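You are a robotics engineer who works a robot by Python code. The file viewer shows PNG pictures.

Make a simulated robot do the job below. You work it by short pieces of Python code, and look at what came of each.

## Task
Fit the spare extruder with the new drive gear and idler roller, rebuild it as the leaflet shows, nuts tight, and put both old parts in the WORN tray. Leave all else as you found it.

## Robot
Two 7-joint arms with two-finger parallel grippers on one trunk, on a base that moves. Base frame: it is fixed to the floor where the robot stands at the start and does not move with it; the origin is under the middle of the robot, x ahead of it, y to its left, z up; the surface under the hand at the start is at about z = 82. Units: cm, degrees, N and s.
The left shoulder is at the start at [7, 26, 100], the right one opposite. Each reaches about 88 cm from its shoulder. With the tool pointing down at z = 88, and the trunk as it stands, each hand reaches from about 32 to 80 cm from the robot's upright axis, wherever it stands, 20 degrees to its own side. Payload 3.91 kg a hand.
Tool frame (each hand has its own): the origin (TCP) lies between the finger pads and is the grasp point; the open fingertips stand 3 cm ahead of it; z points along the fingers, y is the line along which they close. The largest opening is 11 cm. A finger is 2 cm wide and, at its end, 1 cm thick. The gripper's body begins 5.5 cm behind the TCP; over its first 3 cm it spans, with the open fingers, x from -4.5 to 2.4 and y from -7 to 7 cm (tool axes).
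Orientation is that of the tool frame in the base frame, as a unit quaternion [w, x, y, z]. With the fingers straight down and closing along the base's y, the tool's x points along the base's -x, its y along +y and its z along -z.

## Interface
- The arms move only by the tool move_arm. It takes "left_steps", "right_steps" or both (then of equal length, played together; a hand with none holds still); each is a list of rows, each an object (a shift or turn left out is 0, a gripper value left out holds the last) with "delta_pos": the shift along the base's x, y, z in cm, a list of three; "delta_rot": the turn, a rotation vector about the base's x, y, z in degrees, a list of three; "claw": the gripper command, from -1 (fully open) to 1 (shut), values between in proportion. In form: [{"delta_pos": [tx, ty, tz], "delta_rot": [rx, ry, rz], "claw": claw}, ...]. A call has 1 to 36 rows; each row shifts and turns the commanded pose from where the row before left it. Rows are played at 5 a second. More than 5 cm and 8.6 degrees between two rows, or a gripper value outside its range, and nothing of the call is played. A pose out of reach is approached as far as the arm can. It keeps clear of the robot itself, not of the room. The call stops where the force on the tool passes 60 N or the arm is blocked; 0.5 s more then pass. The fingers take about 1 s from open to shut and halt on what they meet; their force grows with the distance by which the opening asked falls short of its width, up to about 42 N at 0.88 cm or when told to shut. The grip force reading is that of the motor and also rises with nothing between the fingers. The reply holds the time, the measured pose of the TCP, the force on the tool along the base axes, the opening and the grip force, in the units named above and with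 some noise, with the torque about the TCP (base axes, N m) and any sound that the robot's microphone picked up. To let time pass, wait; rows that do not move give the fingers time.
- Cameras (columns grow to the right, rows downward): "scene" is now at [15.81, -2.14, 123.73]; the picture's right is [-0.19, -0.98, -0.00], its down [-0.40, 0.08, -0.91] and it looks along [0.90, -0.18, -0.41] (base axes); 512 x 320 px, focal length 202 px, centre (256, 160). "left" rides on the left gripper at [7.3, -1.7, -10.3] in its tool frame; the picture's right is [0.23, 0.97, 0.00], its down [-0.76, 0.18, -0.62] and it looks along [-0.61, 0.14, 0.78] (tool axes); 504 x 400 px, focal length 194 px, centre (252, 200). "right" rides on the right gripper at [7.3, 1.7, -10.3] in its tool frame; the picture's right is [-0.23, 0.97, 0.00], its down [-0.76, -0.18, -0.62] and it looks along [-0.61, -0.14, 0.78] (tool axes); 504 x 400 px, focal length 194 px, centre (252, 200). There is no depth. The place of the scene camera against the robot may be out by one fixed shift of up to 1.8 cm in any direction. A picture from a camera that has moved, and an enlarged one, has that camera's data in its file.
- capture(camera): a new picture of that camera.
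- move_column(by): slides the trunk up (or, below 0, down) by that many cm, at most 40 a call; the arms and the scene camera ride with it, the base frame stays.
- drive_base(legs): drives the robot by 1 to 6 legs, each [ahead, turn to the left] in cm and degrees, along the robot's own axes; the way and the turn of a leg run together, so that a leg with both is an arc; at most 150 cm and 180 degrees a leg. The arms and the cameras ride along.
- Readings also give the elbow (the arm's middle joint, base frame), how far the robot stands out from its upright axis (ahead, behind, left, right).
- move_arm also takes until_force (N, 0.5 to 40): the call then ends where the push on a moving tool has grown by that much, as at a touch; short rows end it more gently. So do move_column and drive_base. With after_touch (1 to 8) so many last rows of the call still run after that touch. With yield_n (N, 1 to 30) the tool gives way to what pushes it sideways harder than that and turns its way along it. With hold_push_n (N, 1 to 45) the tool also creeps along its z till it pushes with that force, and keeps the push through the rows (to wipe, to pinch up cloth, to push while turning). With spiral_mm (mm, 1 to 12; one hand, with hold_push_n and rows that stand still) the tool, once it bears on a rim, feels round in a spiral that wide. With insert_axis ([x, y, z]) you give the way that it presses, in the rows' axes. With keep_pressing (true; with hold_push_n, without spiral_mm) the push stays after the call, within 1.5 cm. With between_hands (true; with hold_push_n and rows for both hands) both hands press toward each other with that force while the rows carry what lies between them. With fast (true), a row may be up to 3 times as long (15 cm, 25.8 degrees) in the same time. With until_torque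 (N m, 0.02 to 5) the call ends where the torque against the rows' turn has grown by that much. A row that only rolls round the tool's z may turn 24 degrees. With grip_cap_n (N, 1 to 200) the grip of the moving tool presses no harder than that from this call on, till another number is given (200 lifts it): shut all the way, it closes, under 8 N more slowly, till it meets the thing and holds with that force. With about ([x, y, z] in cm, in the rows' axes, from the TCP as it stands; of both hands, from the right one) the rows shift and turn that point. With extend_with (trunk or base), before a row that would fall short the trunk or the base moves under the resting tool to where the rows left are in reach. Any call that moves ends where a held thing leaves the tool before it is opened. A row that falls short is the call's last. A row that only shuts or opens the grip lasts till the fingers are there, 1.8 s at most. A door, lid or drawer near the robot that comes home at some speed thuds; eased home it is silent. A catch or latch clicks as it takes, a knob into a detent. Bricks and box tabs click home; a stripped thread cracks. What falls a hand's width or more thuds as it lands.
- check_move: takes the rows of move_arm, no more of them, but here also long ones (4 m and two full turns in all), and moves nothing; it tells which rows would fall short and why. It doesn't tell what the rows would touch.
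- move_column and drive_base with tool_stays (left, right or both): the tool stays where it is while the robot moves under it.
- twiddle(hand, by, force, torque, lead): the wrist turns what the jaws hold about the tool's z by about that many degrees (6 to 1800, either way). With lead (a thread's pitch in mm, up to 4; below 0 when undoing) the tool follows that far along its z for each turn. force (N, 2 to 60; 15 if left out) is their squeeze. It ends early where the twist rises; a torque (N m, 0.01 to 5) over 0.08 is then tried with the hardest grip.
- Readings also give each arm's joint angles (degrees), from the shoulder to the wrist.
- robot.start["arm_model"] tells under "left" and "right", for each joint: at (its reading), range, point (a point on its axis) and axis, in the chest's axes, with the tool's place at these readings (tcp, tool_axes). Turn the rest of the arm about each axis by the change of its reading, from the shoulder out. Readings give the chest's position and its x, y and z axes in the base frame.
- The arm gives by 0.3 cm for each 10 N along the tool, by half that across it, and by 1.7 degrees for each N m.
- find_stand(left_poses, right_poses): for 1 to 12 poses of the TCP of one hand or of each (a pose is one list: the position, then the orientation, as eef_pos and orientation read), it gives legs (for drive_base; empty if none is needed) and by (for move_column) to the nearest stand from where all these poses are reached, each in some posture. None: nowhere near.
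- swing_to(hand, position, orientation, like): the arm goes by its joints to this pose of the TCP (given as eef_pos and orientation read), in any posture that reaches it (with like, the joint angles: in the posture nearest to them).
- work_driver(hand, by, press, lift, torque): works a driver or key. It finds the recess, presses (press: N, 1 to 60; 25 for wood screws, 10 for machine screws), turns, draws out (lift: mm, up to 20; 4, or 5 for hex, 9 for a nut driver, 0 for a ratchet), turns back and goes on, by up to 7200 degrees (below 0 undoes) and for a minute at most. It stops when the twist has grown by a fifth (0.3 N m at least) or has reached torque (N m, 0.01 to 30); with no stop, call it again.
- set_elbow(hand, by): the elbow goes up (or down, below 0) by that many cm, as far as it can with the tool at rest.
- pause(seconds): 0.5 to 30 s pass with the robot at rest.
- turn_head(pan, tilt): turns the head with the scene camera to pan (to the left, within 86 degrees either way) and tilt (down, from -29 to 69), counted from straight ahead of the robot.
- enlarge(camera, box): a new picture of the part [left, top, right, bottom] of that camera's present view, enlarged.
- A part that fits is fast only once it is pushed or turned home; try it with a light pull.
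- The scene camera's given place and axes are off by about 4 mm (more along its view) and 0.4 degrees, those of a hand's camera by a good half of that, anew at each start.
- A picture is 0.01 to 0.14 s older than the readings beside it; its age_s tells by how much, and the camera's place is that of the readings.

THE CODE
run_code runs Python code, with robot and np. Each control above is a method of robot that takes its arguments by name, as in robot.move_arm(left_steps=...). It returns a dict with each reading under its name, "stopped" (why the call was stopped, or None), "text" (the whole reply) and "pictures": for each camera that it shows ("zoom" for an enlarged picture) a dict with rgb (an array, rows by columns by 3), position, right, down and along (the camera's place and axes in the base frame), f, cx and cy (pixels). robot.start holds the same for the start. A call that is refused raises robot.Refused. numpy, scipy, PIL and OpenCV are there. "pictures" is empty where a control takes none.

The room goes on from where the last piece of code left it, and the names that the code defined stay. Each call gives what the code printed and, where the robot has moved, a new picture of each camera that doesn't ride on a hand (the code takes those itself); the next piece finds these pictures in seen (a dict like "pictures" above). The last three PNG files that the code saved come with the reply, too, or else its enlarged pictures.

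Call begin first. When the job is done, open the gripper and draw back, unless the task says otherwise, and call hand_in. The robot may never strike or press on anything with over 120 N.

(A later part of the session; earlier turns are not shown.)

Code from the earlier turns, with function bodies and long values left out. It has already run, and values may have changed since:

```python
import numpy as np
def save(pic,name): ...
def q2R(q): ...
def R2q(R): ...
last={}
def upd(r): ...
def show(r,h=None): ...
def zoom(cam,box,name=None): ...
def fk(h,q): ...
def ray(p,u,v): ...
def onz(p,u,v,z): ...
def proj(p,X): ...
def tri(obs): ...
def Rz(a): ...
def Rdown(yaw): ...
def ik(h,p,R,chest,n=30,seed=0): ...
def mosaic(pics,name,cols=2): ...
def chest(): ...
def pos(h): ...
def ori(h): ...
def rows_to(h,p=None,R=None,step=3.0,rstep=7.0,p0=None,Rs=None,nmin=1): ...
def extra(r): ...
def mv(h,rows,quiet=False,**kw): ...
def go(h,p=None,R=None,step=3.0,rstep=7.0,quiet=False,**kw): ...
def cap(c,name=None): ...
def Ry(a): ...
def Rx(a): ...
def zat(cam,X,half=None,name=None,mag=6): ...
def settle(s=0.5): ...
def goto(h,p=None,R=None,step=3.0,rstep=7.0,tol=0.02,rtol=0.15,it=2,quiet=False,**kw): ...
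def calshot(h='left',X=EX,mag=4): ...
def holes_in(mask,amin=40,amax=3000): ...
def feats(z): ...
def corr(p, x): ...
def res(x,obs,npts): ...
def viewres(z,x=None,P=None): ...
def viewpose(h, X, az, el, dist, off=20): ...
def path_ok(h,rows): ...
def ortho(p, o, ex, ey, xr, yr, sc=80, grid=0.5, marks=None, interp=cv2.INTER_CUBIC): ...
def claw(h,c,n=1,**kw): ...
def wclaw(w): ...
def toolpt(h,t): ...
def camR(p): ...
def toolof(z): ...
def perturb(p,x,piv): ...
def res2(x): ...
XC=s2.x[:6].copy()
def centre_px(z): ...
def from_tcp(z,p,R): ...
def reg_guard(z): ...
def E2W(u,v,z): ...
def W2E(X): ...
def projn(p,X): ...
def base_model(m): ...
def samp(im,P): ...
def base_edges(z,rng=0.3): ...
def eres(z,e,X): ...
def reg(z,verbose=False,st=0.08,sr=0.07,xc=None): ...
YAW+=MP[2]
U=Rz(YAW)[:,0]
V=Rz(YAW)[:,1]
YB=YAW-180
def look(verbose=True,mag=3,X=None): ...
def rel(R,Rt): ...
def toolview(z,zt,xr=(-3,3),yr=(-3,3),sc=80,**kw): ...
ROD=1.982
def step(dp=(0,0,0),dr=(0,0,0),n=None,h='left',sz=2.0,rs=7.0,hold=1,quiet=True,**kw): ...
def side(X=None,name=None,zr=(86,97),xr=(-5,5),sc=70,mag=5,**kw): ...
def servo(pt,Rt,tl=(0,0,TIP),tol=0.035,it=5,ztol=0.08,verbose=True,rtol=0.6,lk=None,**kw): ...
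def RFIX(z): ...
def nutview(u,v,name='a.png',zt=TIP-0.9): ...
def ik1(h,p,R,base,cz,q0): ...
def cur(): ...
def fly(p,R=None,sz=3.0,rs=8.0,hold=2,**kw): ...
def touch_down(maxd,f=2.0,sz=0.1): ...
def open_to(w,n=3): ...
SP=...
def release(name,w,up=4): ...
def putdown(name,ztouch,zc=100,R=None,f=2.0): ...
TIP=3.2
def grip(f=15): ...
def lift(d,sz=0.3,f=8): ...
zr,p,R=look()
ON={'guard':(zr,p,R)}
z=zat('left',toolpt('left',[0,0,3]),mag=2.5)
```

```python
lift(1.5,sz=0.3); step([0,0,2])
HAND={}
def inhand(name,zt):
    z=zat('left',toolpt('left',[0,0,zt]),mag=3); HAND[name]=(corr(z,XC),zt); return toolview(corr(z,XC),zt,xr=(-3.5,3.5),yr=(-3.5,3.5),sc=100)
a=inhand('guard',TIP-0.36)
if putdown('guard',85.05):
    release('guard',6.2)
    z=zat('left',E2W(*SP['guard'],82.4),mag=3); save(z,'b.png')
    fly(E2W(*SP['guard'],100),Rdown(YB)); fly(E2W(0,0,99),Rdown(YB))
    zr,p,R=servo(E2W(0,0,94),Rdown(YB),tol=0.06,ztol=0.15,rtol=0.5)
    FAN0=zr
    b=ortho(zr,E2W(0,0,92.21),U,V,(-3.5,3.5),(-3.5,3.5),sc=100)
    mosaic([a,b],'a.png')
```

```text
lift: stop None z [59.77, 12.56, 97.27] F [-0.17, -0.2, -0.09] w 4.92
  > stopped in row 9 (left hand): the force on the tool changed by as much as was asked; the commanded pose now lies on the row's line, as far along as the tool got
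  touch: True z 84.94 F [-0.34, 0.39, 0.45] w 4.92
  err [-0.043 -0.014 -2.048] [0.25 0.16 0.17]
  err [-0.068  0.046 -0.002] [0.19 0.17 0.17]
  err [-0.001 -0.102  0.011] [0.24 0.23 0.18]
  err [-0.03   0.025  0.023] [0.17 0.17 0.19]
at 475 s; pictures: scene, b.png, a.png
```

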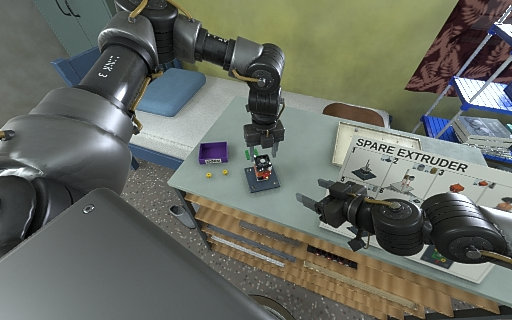

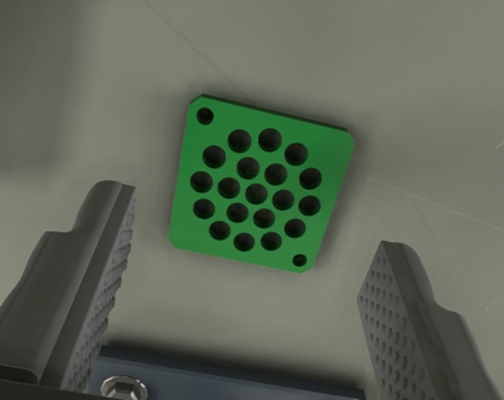

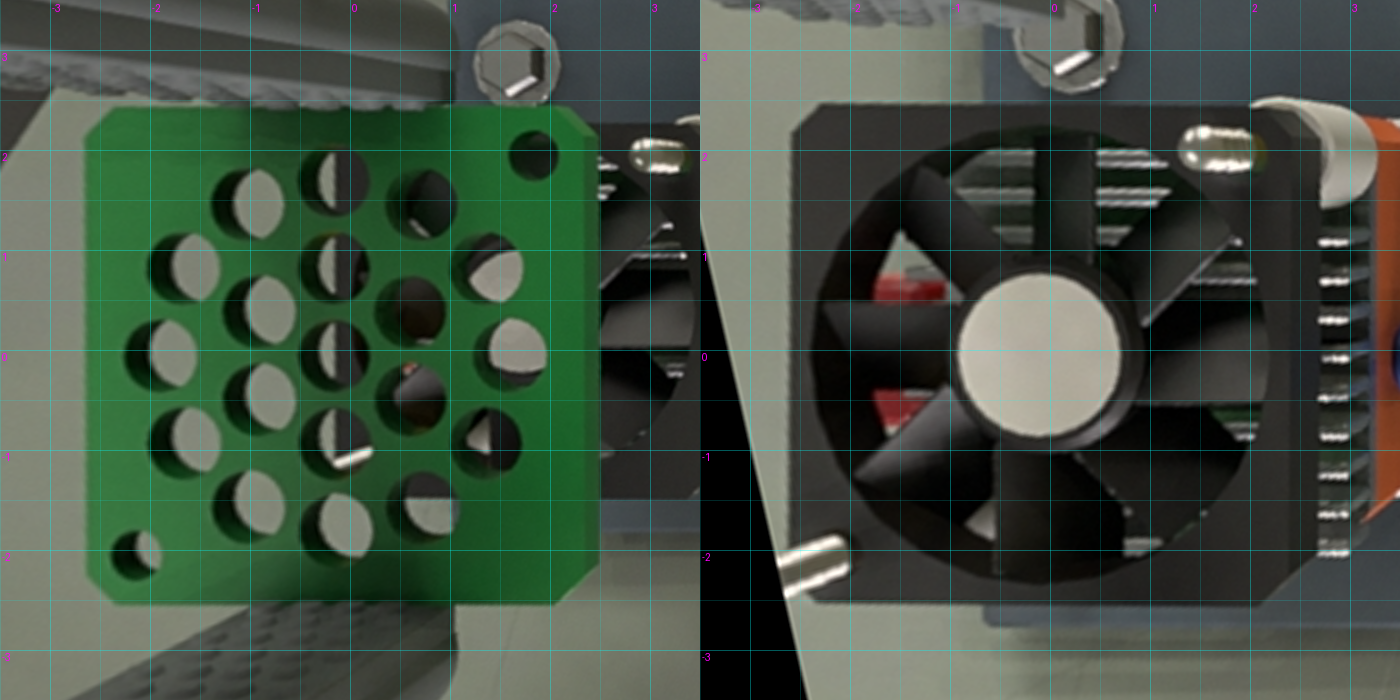

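```python
def pick_on(name,ztip,u=0,v=0,f=15,R=None,z0=None):
    R=Rdown(YB) if R is None else R
    zr,p,Rr=look(False); dz=ztip-(p+Rr[:,2]*TIP)[2]
    r=step([0,0,dz+0.1],sz=0.5,until_force=4)
    if r['stopped']: return False
    servo(E2W(u,v,ztip),R,until_force=4,tol=0.05,ztol=0.1,it=4)
    grip(f)
    zr,p,Rr=look(); print('  on rods:',W2E(p+Rr[:,2]*TIP).round(3),rel(Rr,R).round(2)); ON[name]=(zr,p,Rr)
    return True
if pick_on('fan',91.45):
    r=lift(0.6,sz=0.15)
    if not r['stopped']: r=lift(2.2,sz=0.3)
    side(E2W(0,0,92),'a.png',zr=(88,97),xr=(-5,5),sc=80,mag=6)
    a=inhand('fan',TIP-0.8); mosaic([a],'b.png',1)
```

```text
err [-0.012 -0.088 -0.204] [ 0.12 -0.01  0.22]
  err [-0.033 -0.073 -0.073] [0.2  0.16 0.21]
  err [ 0.085  0.023 -0.076] [0.2  0.11 0.22]
  err [-0.038  0.056 -0.039] [0.1 0.1 0.2]
  err [ 0.013 -0.069 -0.028] [0.14 0.09 0.18]
  grip w 4.94 g 12.6 F [0.11, -0.08, 0.28]
reg [ 0.127  0.029  0.276 -0.009 -0.017 -0.048] n 150 rms 0.82
  on rods: [ 0.009  0.049 91.455] [-0.16 -0.14 -0.06]
  lift: stop None z [59.65, 12.7, 95.03] F [1.76, 0.58, -0.25] w 4.94
  lift: stop None z [59.78, 12.57, 97.22] F [0.0, 0.1, -0.33] w 4.94
at 487 s; pictures: scene, a.png, b.png
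```

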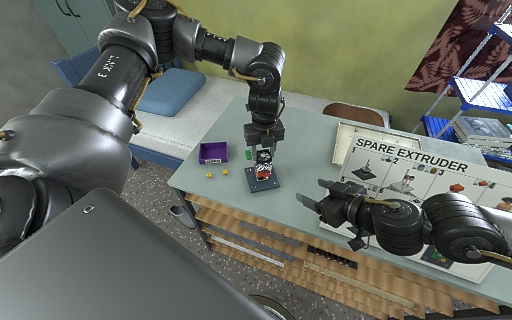

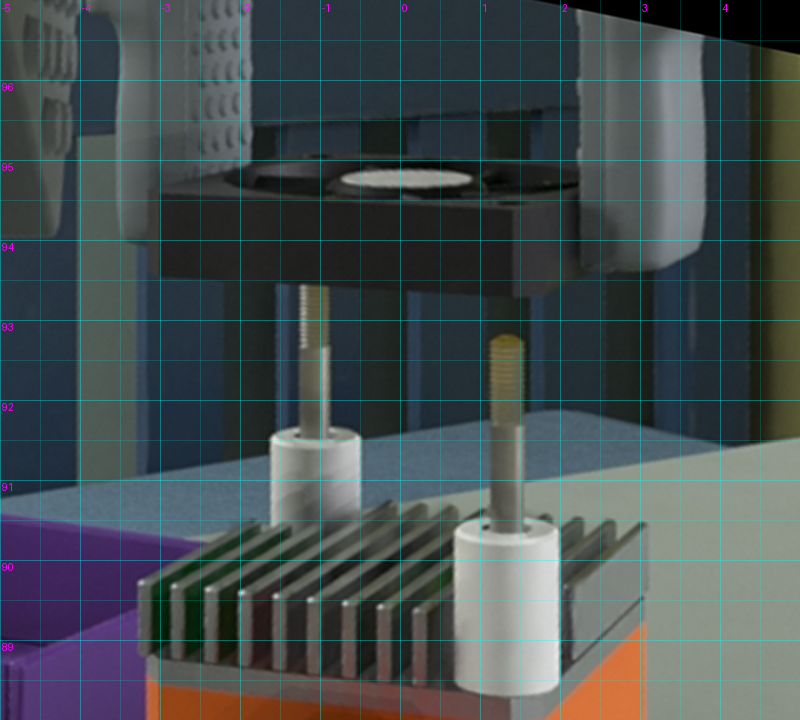

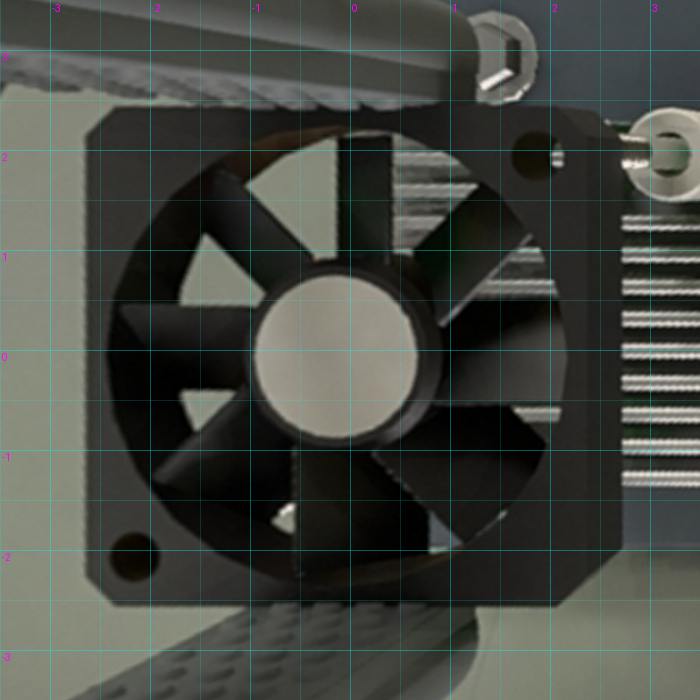

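```python
step([0,0,2])
if putdown('fan',85.2):
    release('fan',6.2)
    z=zat('left',E2W(*SP['fan'],83),mag=3); save(z,'b.png')
    fly(E2W(*SP['fan'],100),Rdown(YB)); open_to(2.6,1); fly(E2W(ROD,ROD,98),Rdown(YB))
    zr,p,R=servo(E2W(ROD,ROD,94),Rdown(YB),tol=0.08,ztol=0.2,rtol=0.5)
    b=ortho(zr,E2W(0,0,90.3),U,V,(-3.5,3.5),(-3.5,3.5),sc=100); SINK0=zr
    mosaic([b],'a.png',1)
```

```text
> stopped in row 10 (left hand): the force on the tool changed by as much as was asked; the commanded pose now lies on the row's line, as far along as the tool got
  touch: True z 85.18 F [0.22, -0.13, 0.74] w 4.94
  err [-0.119 -0.053 -0.979] [ 0.03 -0.08  0.01]
  err [-0.047 -0.016  0.025] [ 0.01 -0.06  0.06]
at 506 s; pictures: scene, b.png, a.png
```

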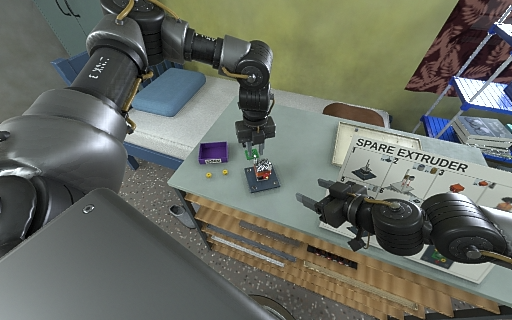

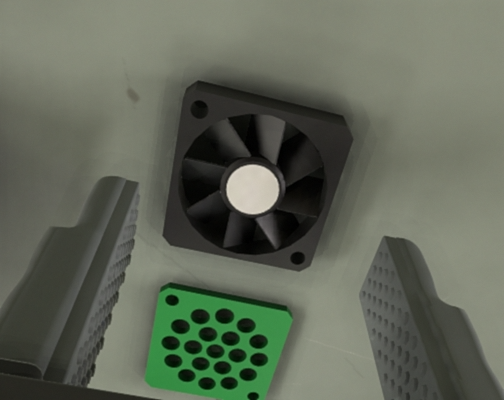

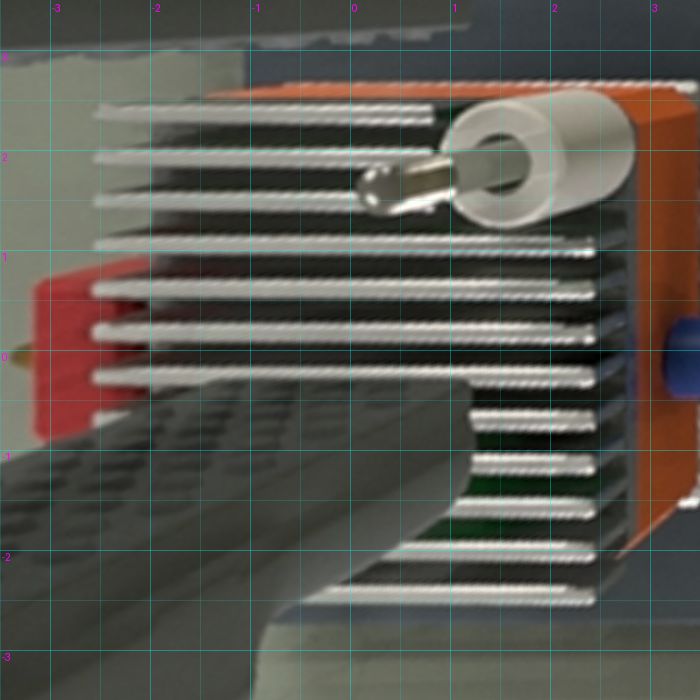

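```python
if pick_on('spB',90.62,ROD,ROD,f=10):
    a=side(E2W(ROD,ROD,91),zr=(88,95),xr=(-3,3),sc=80,mag=6)
    r=lift(1.0,sz=0.25)
    if not r['stopped']: r=lift(4.0,sz=0.4)
    b=side(E2W(ROD,ROD,93),zr=(90,97),xr=(-3,3),sc=80,mag=6)
    c=inhand('spB',TIP-0.6); mosaic([a,b,c],'a.png',3)
```

```text
err [-0.066 -0.078 -0.237] [ 0.01 -0.1   0.08]
  err [ 0.021 -0.089 -0.103] [ 0.02 -0.08  0.14]
  err [ 0.028  0.01  -0.087] [ 0.08 -0.09  0.09]
  grip w 1.11 g 13.8 F [-0.03, 0.21, 0.19]
reg [ 0.061 -0.034  0.063 -0.028 -0.04  -0.083] n 140 rms 0.54
  on rods: [ 1.943  1.986 90.502] [-0.01  0.05 -0.13]
  lift: stop None z [60.18, 15.18, 94.72] F [0.22, 0.07, -0.1] w 1.11
  lift: stop None z [60.31, 15.08, 98.61] F [-0.09, -0.24, 0.1] w 1.11
at 517 s; pictures: scene
```

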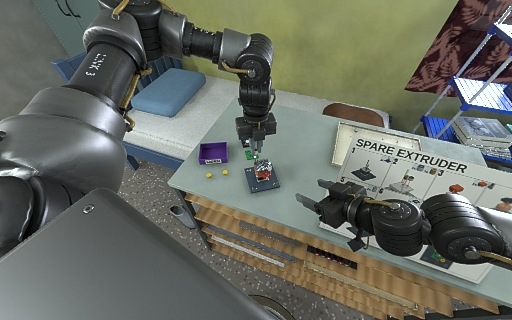

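View /workdir/runs/start0/a.png

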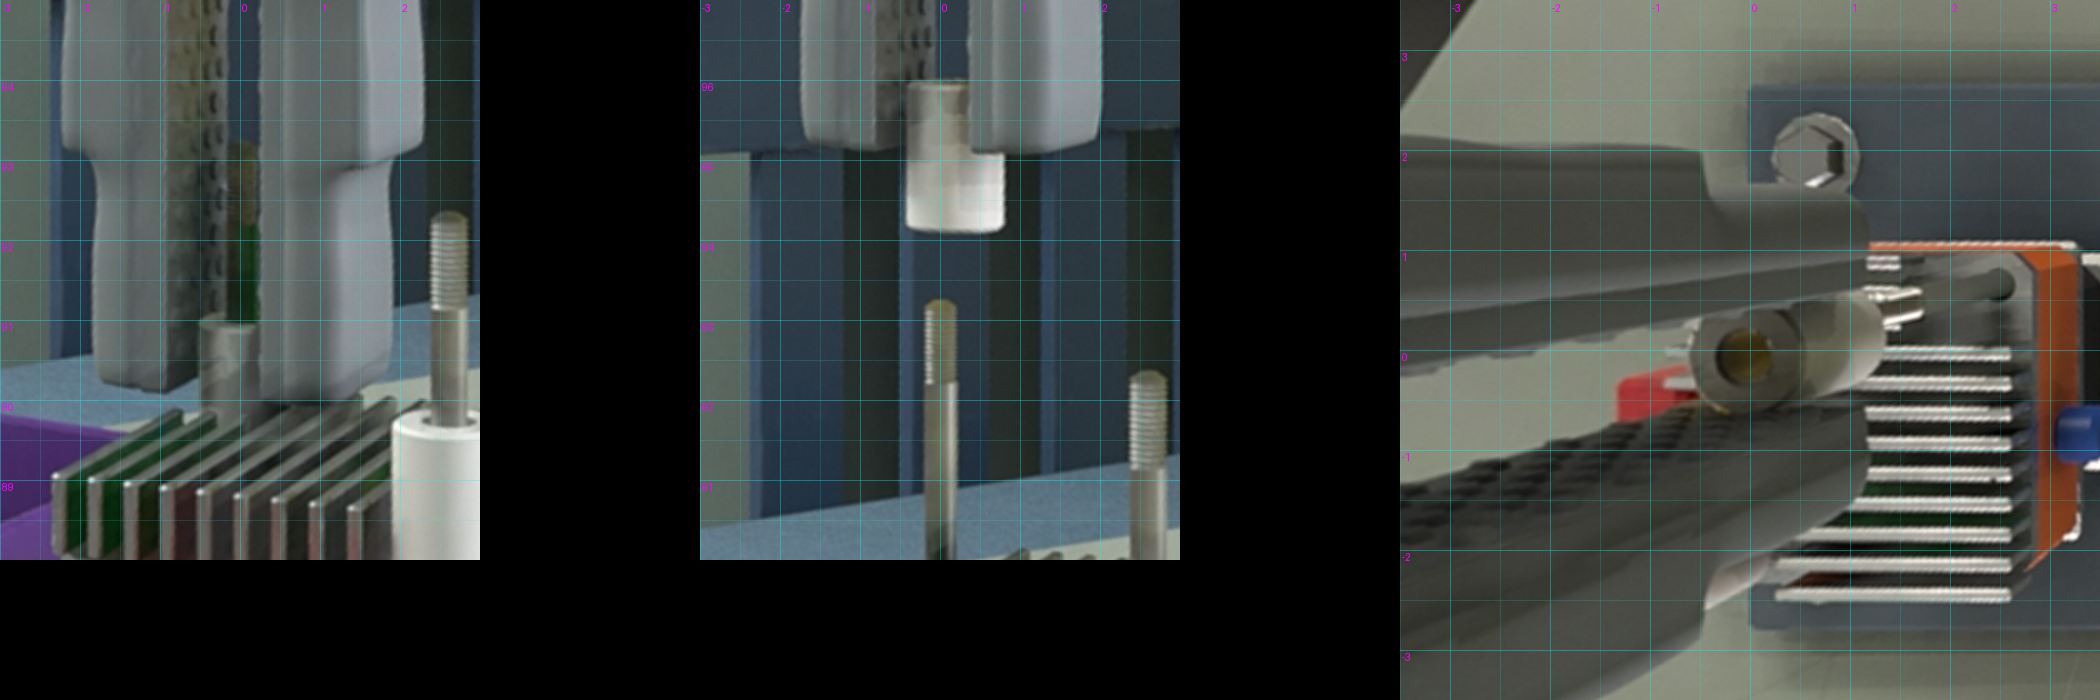

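```python
step([0,0,1.5])
if putdown('spB',85.95,zc=101):
    release('spB',2.6)
    z=zat('left',E2W(*SP['spB'],83),mag=3); save(z,'b.png')
    fly(E2W(*SP['spB'],100),Rdown(YB)); fly(E2W(-ROD,-ROD,99),Rdown(YB))
    zr,p,R=servo(E2W(-ROD,-ROD,94),Rdown(YB),tol=0.08,ztol=0.2,rtol=0.5)
    if pick_on('spA',90.65,-ROD,-ROD,f=10):
        r=lift(1.0,sz=0.25)
        if not r['stopped']: r=lift(4.0,sz=0.4)
        b=side(E2W(-ROD,-ROD,93),zr=(90,97),xr=(-3,3),sc=80,mag=6)
        c=inhand('spA',TIP-0.7); mosaic([b,c],'a.png',2)
```

```text
> stopped in row 10 (left hand): the force on the tool changed by as much as was asked; the commanded pose now lies on the row's line, as far along as the tool got
  touch: True z 86.07 F [-0.01, -0.12, 0.68] w 1.11
  err [-0.266  0.008 -1.947] [ 0.04 -0.13  0.17]
  err [ 0.028  0.016 -0.022] [ 0.04 -0.14  0.19]
  err [ 0.146  0.014 -0.304] [ 0.08 -0.07  0.18]
  err [ 0.08  -0.047 -0.023] [ 0.08 -0.14  0.18]
  err [ 0.028 -0.005  0.   ] [ 0.09 -0.1   0.18]
  grip w 1.1 g 15.1 F [-0.18, 0.06, 0.01]
reg [ 0.022  0.025  0.086  0.003 -0.029 -0.261] n 188 rms 0.67
  on rods: [-2.    -1.993 90.507] [-0.1   0.12 -0.23]
  lift: stop None z [59.14, 9.72, 94.48] F [-0.66, -0.28, 0.38] w 1.1
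  lift: stop None z [59.06, 9.77, 98.65] F [0.45, 0.45, -0.18] w 1.1
at 544 s; pictures: scene, b.png, a.png
```

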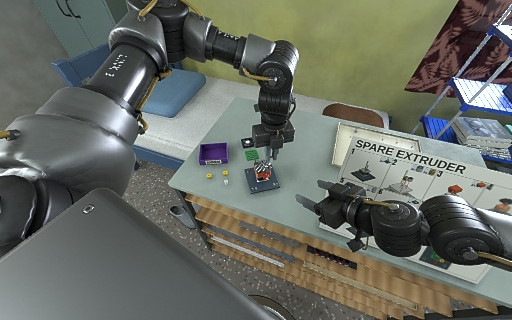

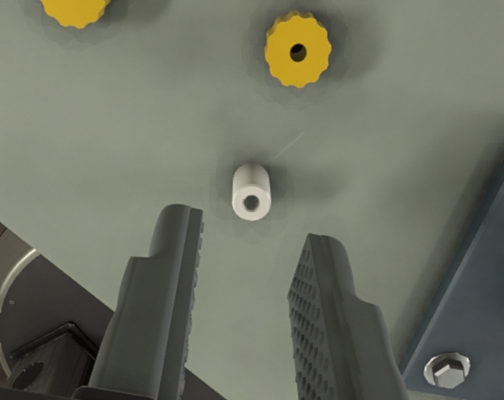

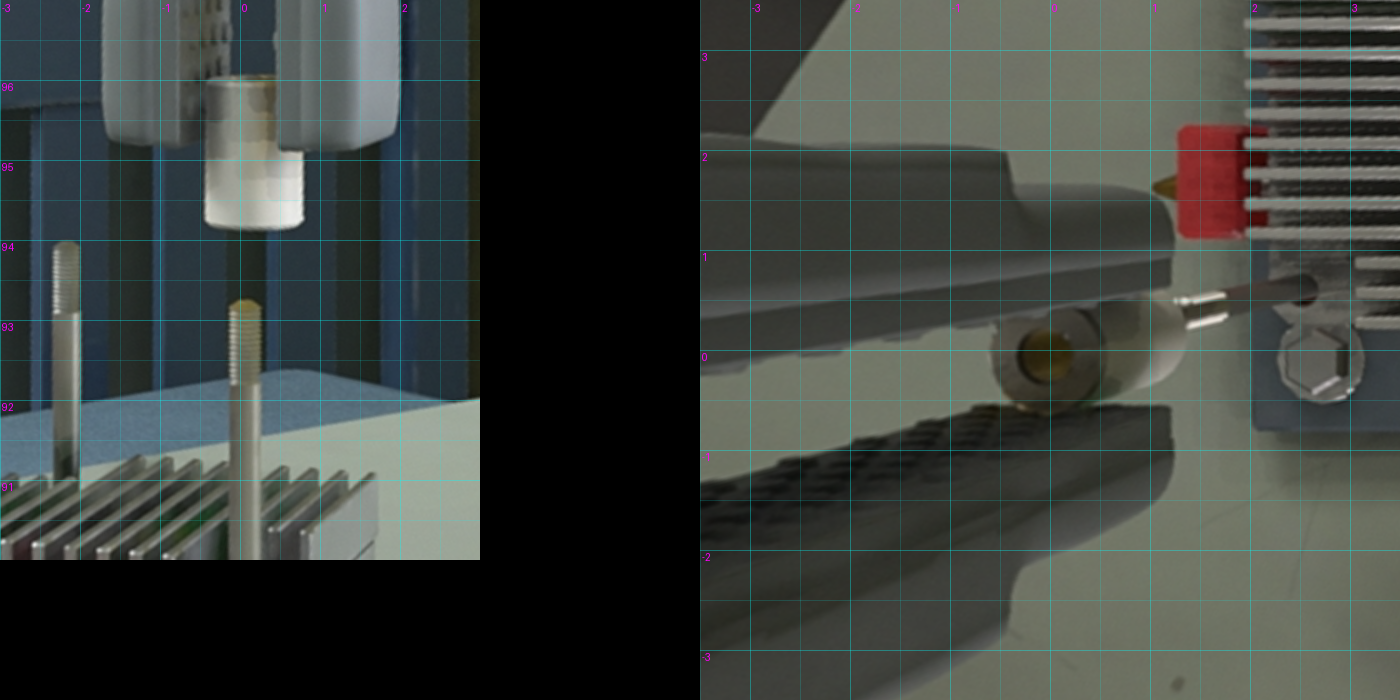

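```python
step([0,0,1.5])
if putdown('spA',86.05,zc=101):
    release('spA',2.6)
    z=zat('left',E2W(*SP['spA'],83),mag=3); save(z,'b.png')
    fly(E2W(*SP['spA'],100),Rdown(YB)); open_to(6.3,1); fly(E2W(0,0,99),Rdown(YB))
    zr,p,R=servo(E2W(0,0,94),Rdown(YB),tol=0.08,ztol=0.2,rtol=0.5)
    SINK1=zr; b0=ortho(zr,E2W(0,0,89.4),U,V,(-3.5,3.5),(-3.5,3.5),sc=100)
    if pick_on('sink',89.4,f=15):
        r=lift(0.6,sz=0.15)
        b=side(E2W(0,0,91),zr=(87,94),xr=(-4,4),sc=100,mag=6)
        mosaic([b0,b],'a.png',2)
```

```text
> stopped in row 8 (left hand): the force on the tool changed by as much as was asked; the commanded pose now lies on the row's line, as far along as the tool got
  touch: True z 86.06 F [0.04, 0.01, 0.81] w 1.1
  err [ 0.029  0.089 -2.038] [-0.   -0.31  0.14]
  err [-0.005 -0.033 -0.045] [-0.06 -0.23  0.19]
  err [-0.168  0.    -0.449] [ 0.03 -0.29  0.11]
  err [ 0.043 -0.06  -0.004] [-0.04 -0.27  0.15]
  err [ 0.058  0.059 -0.021] [ 0.09 -0.32  0.09]
  err [ 0.017 -0.057 -0.025] [ 0.06 -0.3   0.21]
  err [ 0.001 -0.039  0.013] [ 0.06 -0.3   0.15]
  grip w 4.92 g 12.6 F [-0.27, 0.04, 0.4]
reg [ 0.044  0.019  0.152 -0.016 -0.008 -0.045] n 143 rms 0.62
  on rods: [ 0.072  0.011 89.254] [-0.08  0.44 -0.03]
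  lift: stop None z [59.83, 12.54, 92.83] F [-1.96, 2.88, -0.97] w 4.92
at 572 s; pictures: scene, b.png, a.png
```

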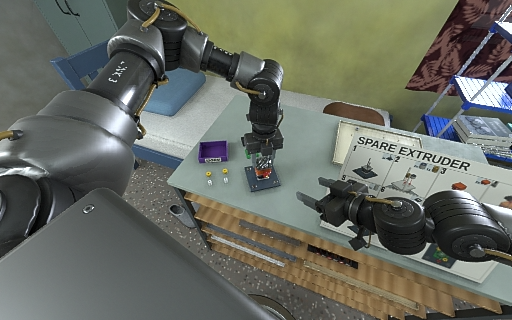

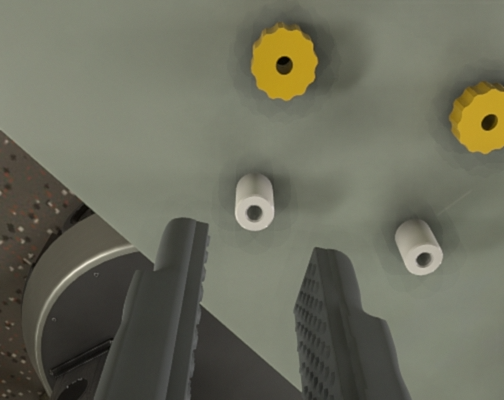

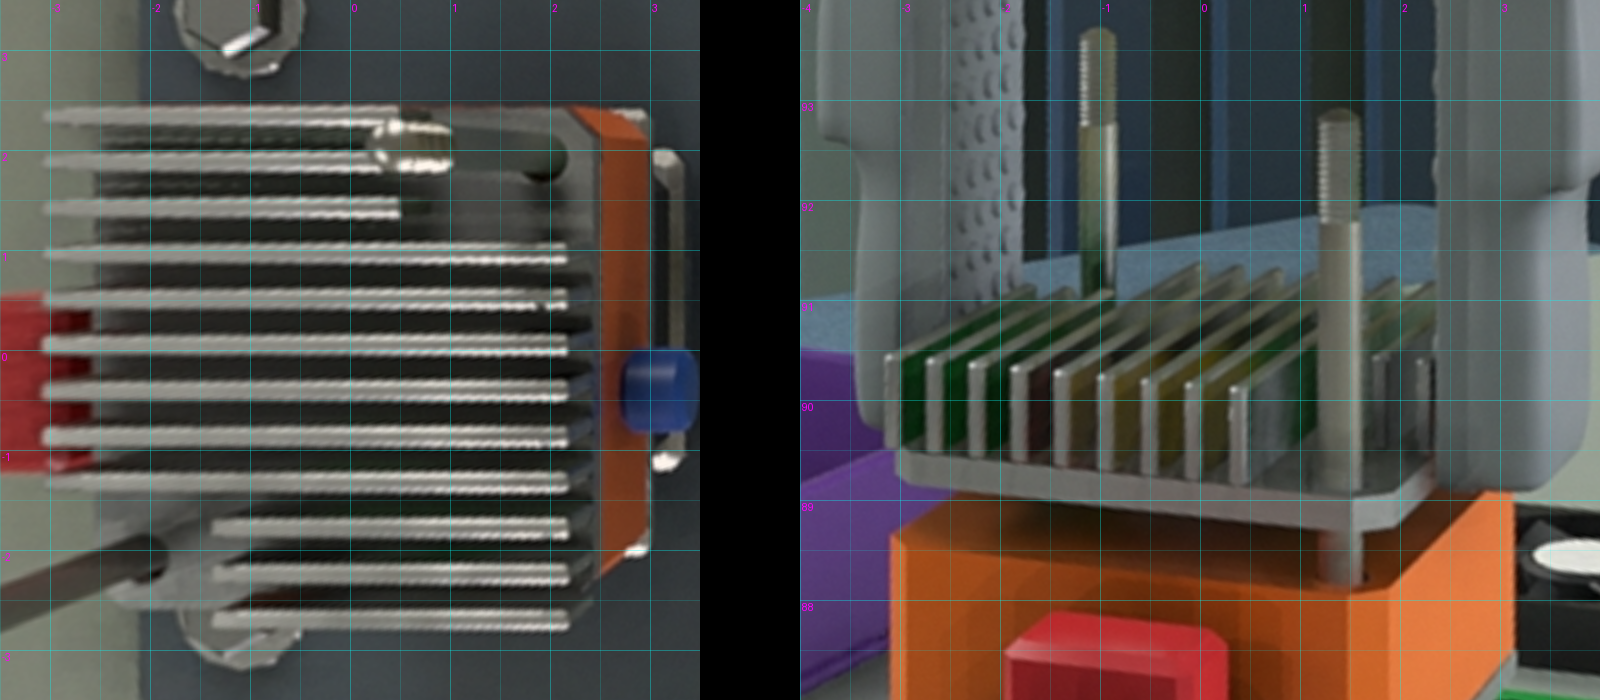

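```python
def meanF(n=4):
    r=upd(robot.move_arm(left_steps=[{}]*n)); return np.array(r['left_mean force'])
def slide(d,seg=0.8,f=8,log=None,k=0.025):
    n=int(np.ceil(abs(d)/seg)); F=meanF()
    for i in range(n):
        lat=np.where(np.abs(F[:2])>0.7,np.clip(F[:2]*k,-0.1,0.1),0)
        r=step([lat[0],lat[1],d/n],sz=0.25,hold=0,until_force=f); F=meanF()
        s_=''
        if log is not None:
            zr,p,Rr=look(False); log.append((zr,p,Rr,F)); s_=str(W2E(p+Rr[:,2]*TIP).round(3))+str(rel(Rr,Rdown(YB)).round(2))
        print('  slide z',last['left_eef_pos'][2],'F',(Rz(-YAW)@F).round(1),s_)
        if r['stopped']: return False
    return True
LOG={'sink':[]}
if slide(4.6,log=LOG['sink']):
    step([0,0,1.5])
    a=inhand('sink',TIP-0.15); mosaic([a],'a.png',1)
    if putdown('sink',85.1,zc=102):
        release('sink',6.3)
        fly(E2W(*SP['sink'],100),Rdown(YB)); fly(E2W(0,0,99),Rdown(YB))
        zr,p,R=servo(E2W(0,0,94),Rdown(YB),tol=0.08,ztol=0.2,rtol=0.5)
        HOUSE0=zr; mosaic([ortho(zr,E2W(0,0,89.1),U,V,(-6,4),(-3.5,3.5),sc=100)],'b.png',1)
```

```text
slide z 93.73 F [-0.4  0.1 -0.4] [ 0.077 -0.03  90.567][-0.01  0.41 -0.03]
  slide z 94.42 F [-0.2  0.1 -0.5] [ 0.006  0.049 91.264][ 0.02  0.32 -0.04]
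  slide z 95.19 F [ 0.2 -0.3 -0.4] [ 0.048  0.001 92.086][ 0.04  0.44 -0.11]
  slide z 95.82 F [ 0.  -0.2 -0.2] [ 0.018  0.11  92.804][-0.07  0.33 -0.13]
  slide z 96.69 F [ 0.1  0.1 -0.5] [ 0.094  0.034 93.531][ 0.03  0.34 -0.09]
  slide z 97.47 F [-0.2  0.1  0.1] [ 0.076  0.071 94.321][-0.03  0.37 -0.08]
  > stopped in row 12 (left hand): the force on the tool changed by as much as was asked; the commanded pose now lies on the row's line, as far along as the tool got
  touch: True z 84.94 F [-0.47, 0.3, 0.69] w 4.92
  err [-0.261 -0.245 -1.93 ] [0.   0.04 0.11]
  err [-0.174  0.022 -0.102] [-0.11  0.1   0.1 ]
  err [-0.018  0.004 -0.082] [-0.06  0.02  0.12]
at 603 s; pictures: scene, a.png, b.png
```

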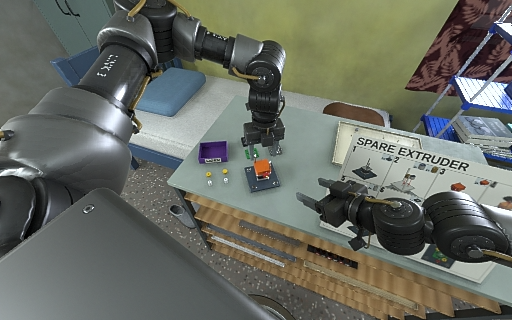

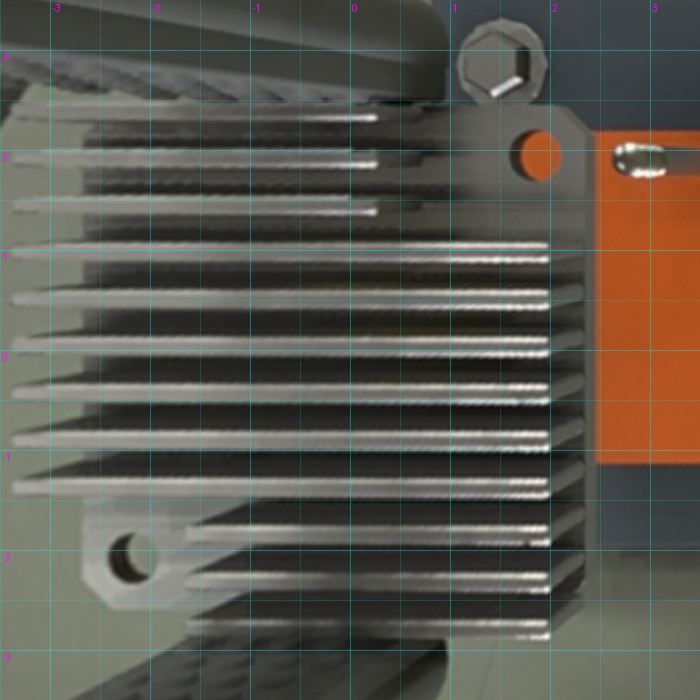

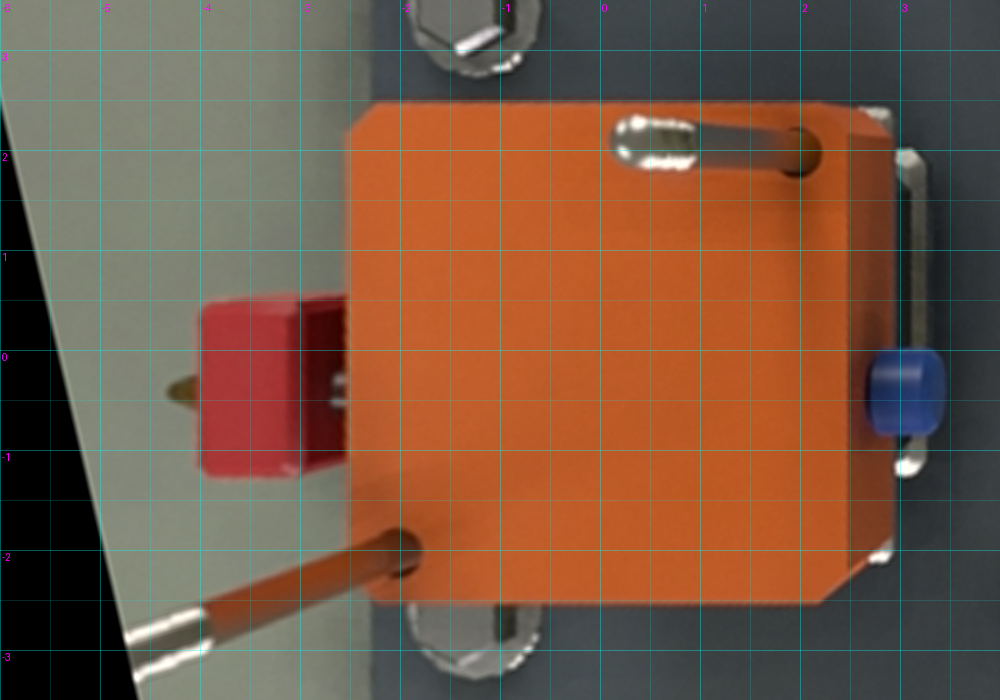

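```python
LOG['house']=[]
if pick_on('house',87.7,f=20):
    if slide(0.5,log=LOG['house']) and slide(6.2,log=LOG['house']):
        step([0,0,1.5])
        a=inhand('house',TIP-1.5); mosaic([a],'a.png',1)
    side(E2W(0,0,91.5),'b.png',zr=(85,99),xr=(-6,6),sc=70,mag=4)
```

```text
err [ 0.065  0.004 -0.163] [-0.05  0.02  0.09]
  err [ 0.014  0.024 -0.115] [-0.21  0.1   0.12]
  err [0.005 0.039 0.051] [-0.14  0.09  0.06]
  grip w 4.96 g 21.0 F [-0.5, 0.09, 0.44]
reg [-0.07   0.098  0.142  0.002  0.017 -0.061] n 115 rms 0.64
  on rods: [ 0.033 -0.028 87.604] [ 0.21 -0.03 -0.02]
  slide z 91.07 F [-0.2  2.1 -0.9] [ 0.043 -0.029 88.065][ 0.29  0.13 -0.01]
  slide z 91.96 F [ 0.   0.1 -0.5] [-0.001 -0.028 88.824][ 0.19 -0.02 -0.07]
  slide z 92.67 F [-0.   0.1 -0.2] [ 0.019  0.056 89.587][0.19 0.09 0.01]
  slide z 93.27 F [ 0.1  0.2 -0.3] [-0.021  0.032 90.314][ 0.15  0.08 -0.  ]
  slide z 94.16 F [-0.1  0.2 -0.6] [-0.014 -0.003 91.069][ 0.11  0.13 -0.04]
  slide z 95.01 F [ 1.3  0.5 -0.6] [-0.029 -0.017 91.827][ 0.16  0.04 -0.01]
  slide z 95.61 F [ 0.2  0.5 -0.1] [-0.006 -0.025 92.573][ 0.1   0.03 -0.02]
  slide z 96.52 F [-0.1 -0.1 -0.2] [ 0.019  0.05  93.326][ 0.16  0.08 -0.04]
  slide z 97.33 F [ 0.   0.1 -0.4] [ 0.05  -0.069 94.12 ][ 0.07  0.07 -0.04]
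at 630 s; pictures: scene, a.png, b.png
```

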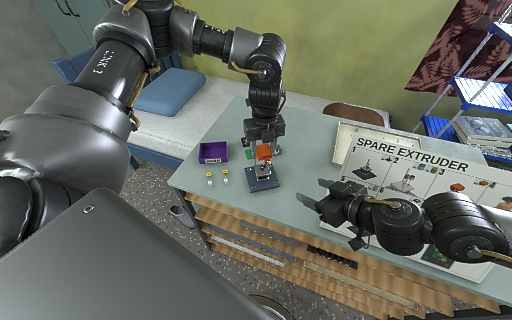

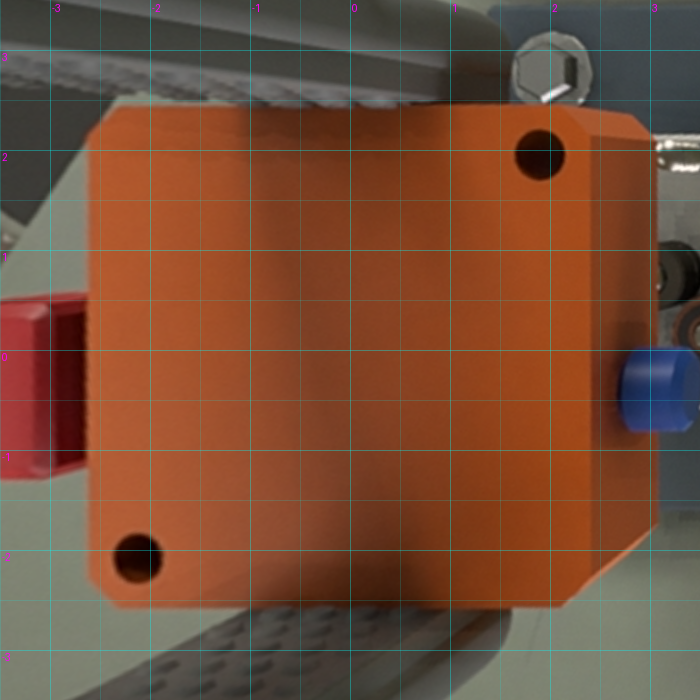

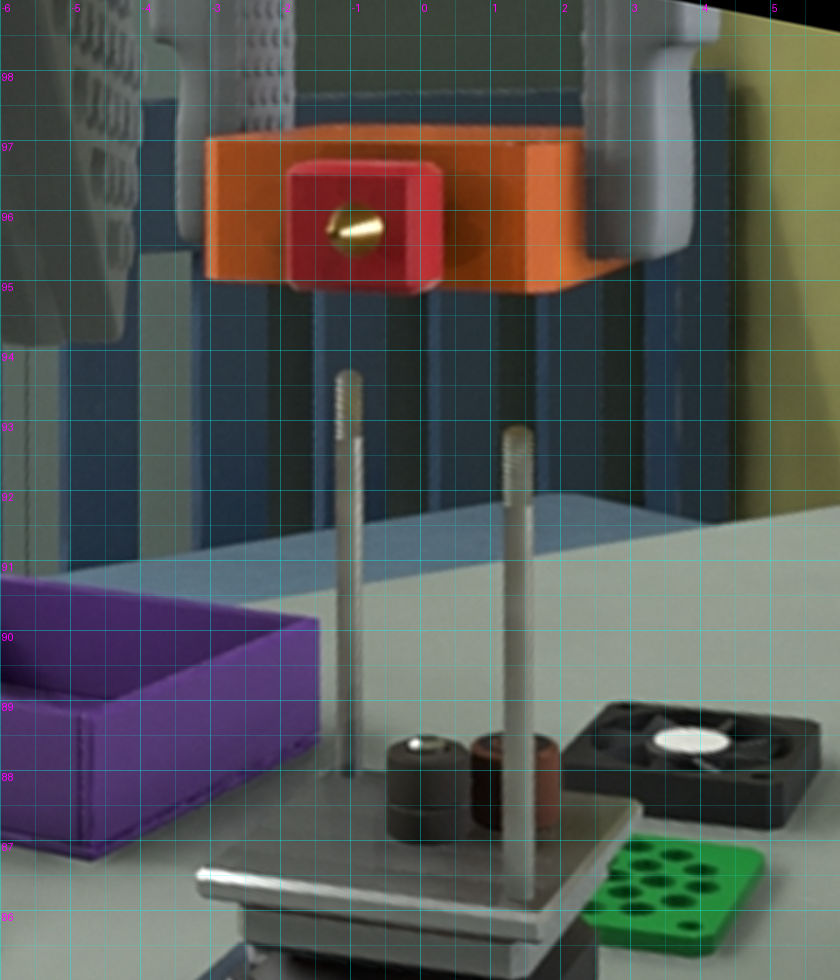

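```python
step([0,0,2])
if putdown('house',85.4,zc=102):
    release('house',6.3)
    z=zat('left',E2W(*SP['house'],83),mag=2.5); save(z,'b.png')
    fly(E2W(*SP['house'],100),Rdown(YB)); fly(E2W(0,0,98.5),Rdown(YB))
    GV=[]
    for yaw in [YB,YB+90,YB-90]:
        fly(E2W(0,0,98.5),Rdown(yaw)); zr,p,R=look(); 
        z6=zat('left',E2W(0,0,88.3),mag=6)
        z6r=dict(z6); z6r.update({k:zr[k] for k in('position','right','down','along')}); GV.append(z6r)
    mosaic([ortho(z,E2W(0,0,88.6),U,V,(-3,3),(-3,3),sc=100) for z in GV],'a.png',3)
```

```text
> stopped in row 10 (left hand): the force on the tool changed by as much as was asked; the commanded pose now lies on the row's line, as far along as the tool got
  touch: True z 85.33 F [0.74, -0.12, 1.41] w 4.96
reg [ 0.099  0.023  0.068  0.003 -0.036 -0.143] n 228 rms 0.28
reg [-0.012  0.041  0.091 -0.014 -0.014 -0.065] n 287 rms 0.5
  > left hand out of reach, approached as far as the arm can: row 8 (row 8: joint 5, 7 at its end (1 is at the shoulder); short by 0.1 cm and 4.0 degrees)
reg [-0.04   0.205  0.065  0.004  0.032 -0.15 ] n 231 rms 0.44
at 651 s; pictures: scene, b.png, a.png
```

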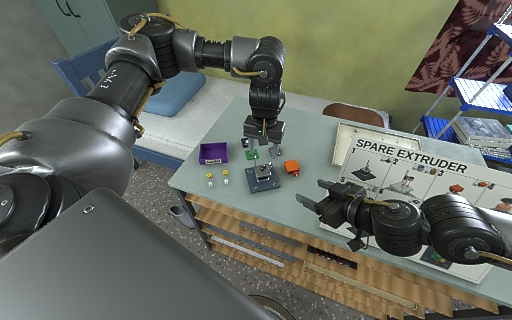

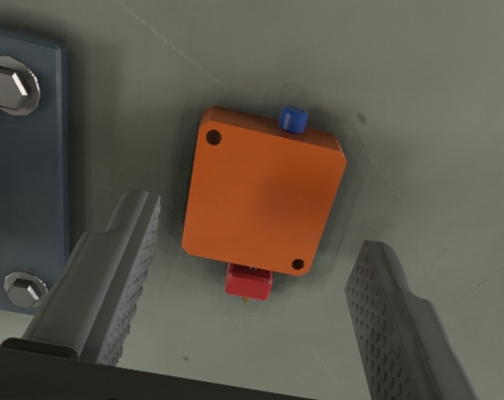

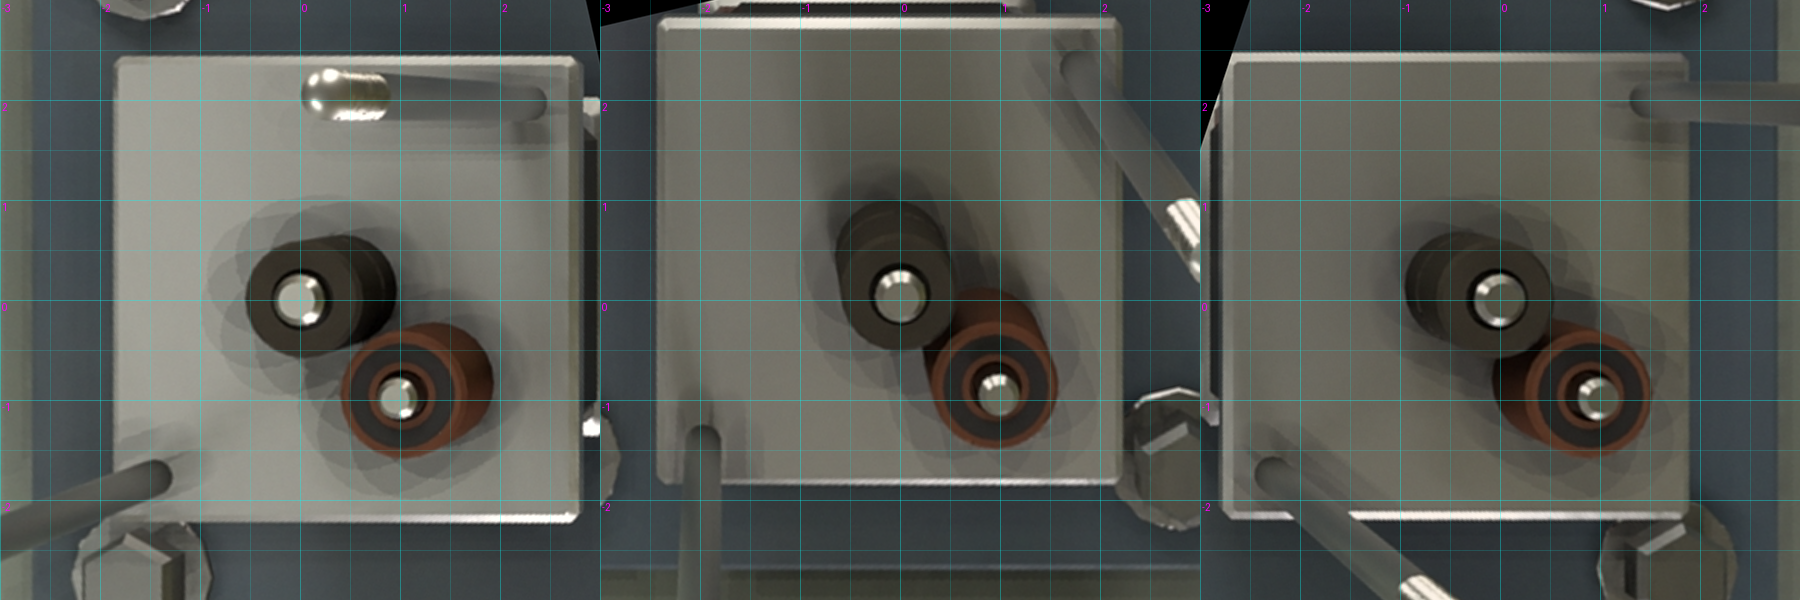

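```python
def z6reg(X,zr=None):
    if zr is None: zr,_,_=look(False)
    z6=dict(zat('left',X,mag=6)); z6.update({k:zr[k] for k in('position','right','down','along')}); return z6
fly(E2W(0,0,99),Rdown(YB+60)); fly(E2W(0,0,99),Rdown(YB-45)); show(last,'left')
YD=YB-45; RD=Rdown(YD)
PIN=(0.975,-0.975)
open_to(2.1,1)
zr,p,R=servo(E2W(*PIN,94.2),RD,tol=0.08,ztol=0.2,rtol=0.5)
step([0,0,-4.8],sz=0.6,until_force=4)
zr,p,R=servo(E2W(*PIN,89.2),RD,tol=0.06,ztol=0.2,rtol=0.5,until_force=4)
z6=z6reg(E2W(*PIN,88.4),zr); a=ortho(z6,E2W(0,0,88.6),U,V,(-3,3),(-3,3),sc=100)
b=side(E2W(0,0,89),zr=(86,94),xr=(-4,4),sc=75,mag=6); mosaic([a,b],'a.png')
```

```text
t 657.1 stopped: None
left [59.62, 12.73, 99.02] [0.0, 0.993, -0.119, 0.001] F [-0.5, -0.5, 0.6] T [0.01, -0.03, 0.03] w 6.24 g 0.1 J [110.9, 33.9, -124.5, 108.8, -63.4, 9.2, -16.9]
  err [ 0.797 -1.055 -1.747] [0.08 0.02 0.17]
  err [ 0.023 -0.053 -0.116] [0.07 0.07 0.15]
  err [ 0.044 -0.112 -0.432] [0.05 0.03 0.21]
  err [-0.011  0.006  0.111] [ 0.03 -0.01  0.13]
at 664 s; pictures: scene, a.png
```

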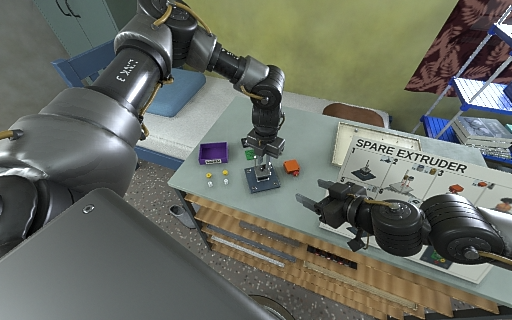

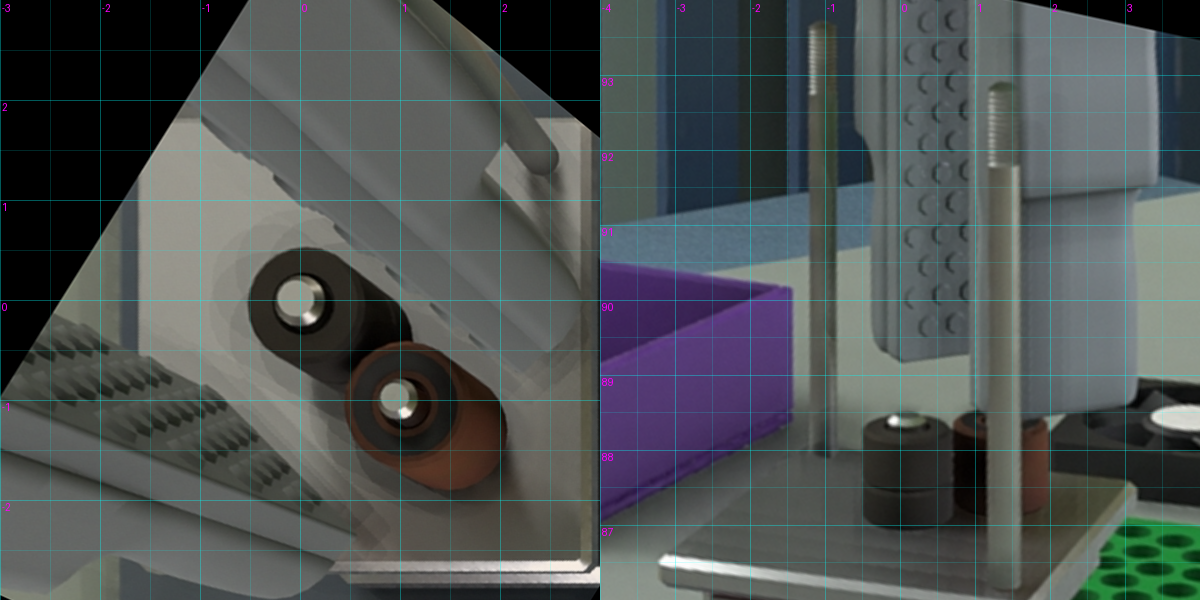

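```python
LOG['oldroller']=[]
if pick_on('oldroller',87.65,*PIN,f=12,R=RD):
    a=side(E2W(0,0,89),zr=(86,92),xr=(-3,4),sc=80,mag=6)
    ok=slide(0.4,f=12) and slide(1.6,f=12)
    b=side(E2W(0,0,89),zr=(86,92),xr=(-3,4),sc=80,mag=6)
    c=inhand('oldroller',TIP-0.75)
    mosaic([a,b,c],'a.png')
```

```text
err [ 0.027 -0.056 -0.216] [0.01 0.04 0.21]
  err [ 0.001  0.068 -0.094] [-0.02  0.03  0.16]
  err [-0.052 -0.052  0.019] [ 0.1  -0.09  0.15]
  err [ 0.015  0.061 -0.069] [0.09 0.07 0.19]
  err [ 0.009 -0.038 -0.012] [0.06 0.1  0.17]
  grip w 1.2 g 13.6 F [1.02, 0.24, 0.47]
reg [-0.03  -0.035  0.03  -0.029  0.008 -0.217] n 159 rms 0.35
  on rods: [ 0.992 -0.944 87.509] [-0.08 -0.16 -0.18]
  slide z 91.0 F [ 0.4  0.3 -0.2] 
  slide z 91.82 F [-0.   0.1  0. ] 
  slide z 92.61 F [ 0.   0.  -0.1]
at 679 s; pictures: scene, a.png
```

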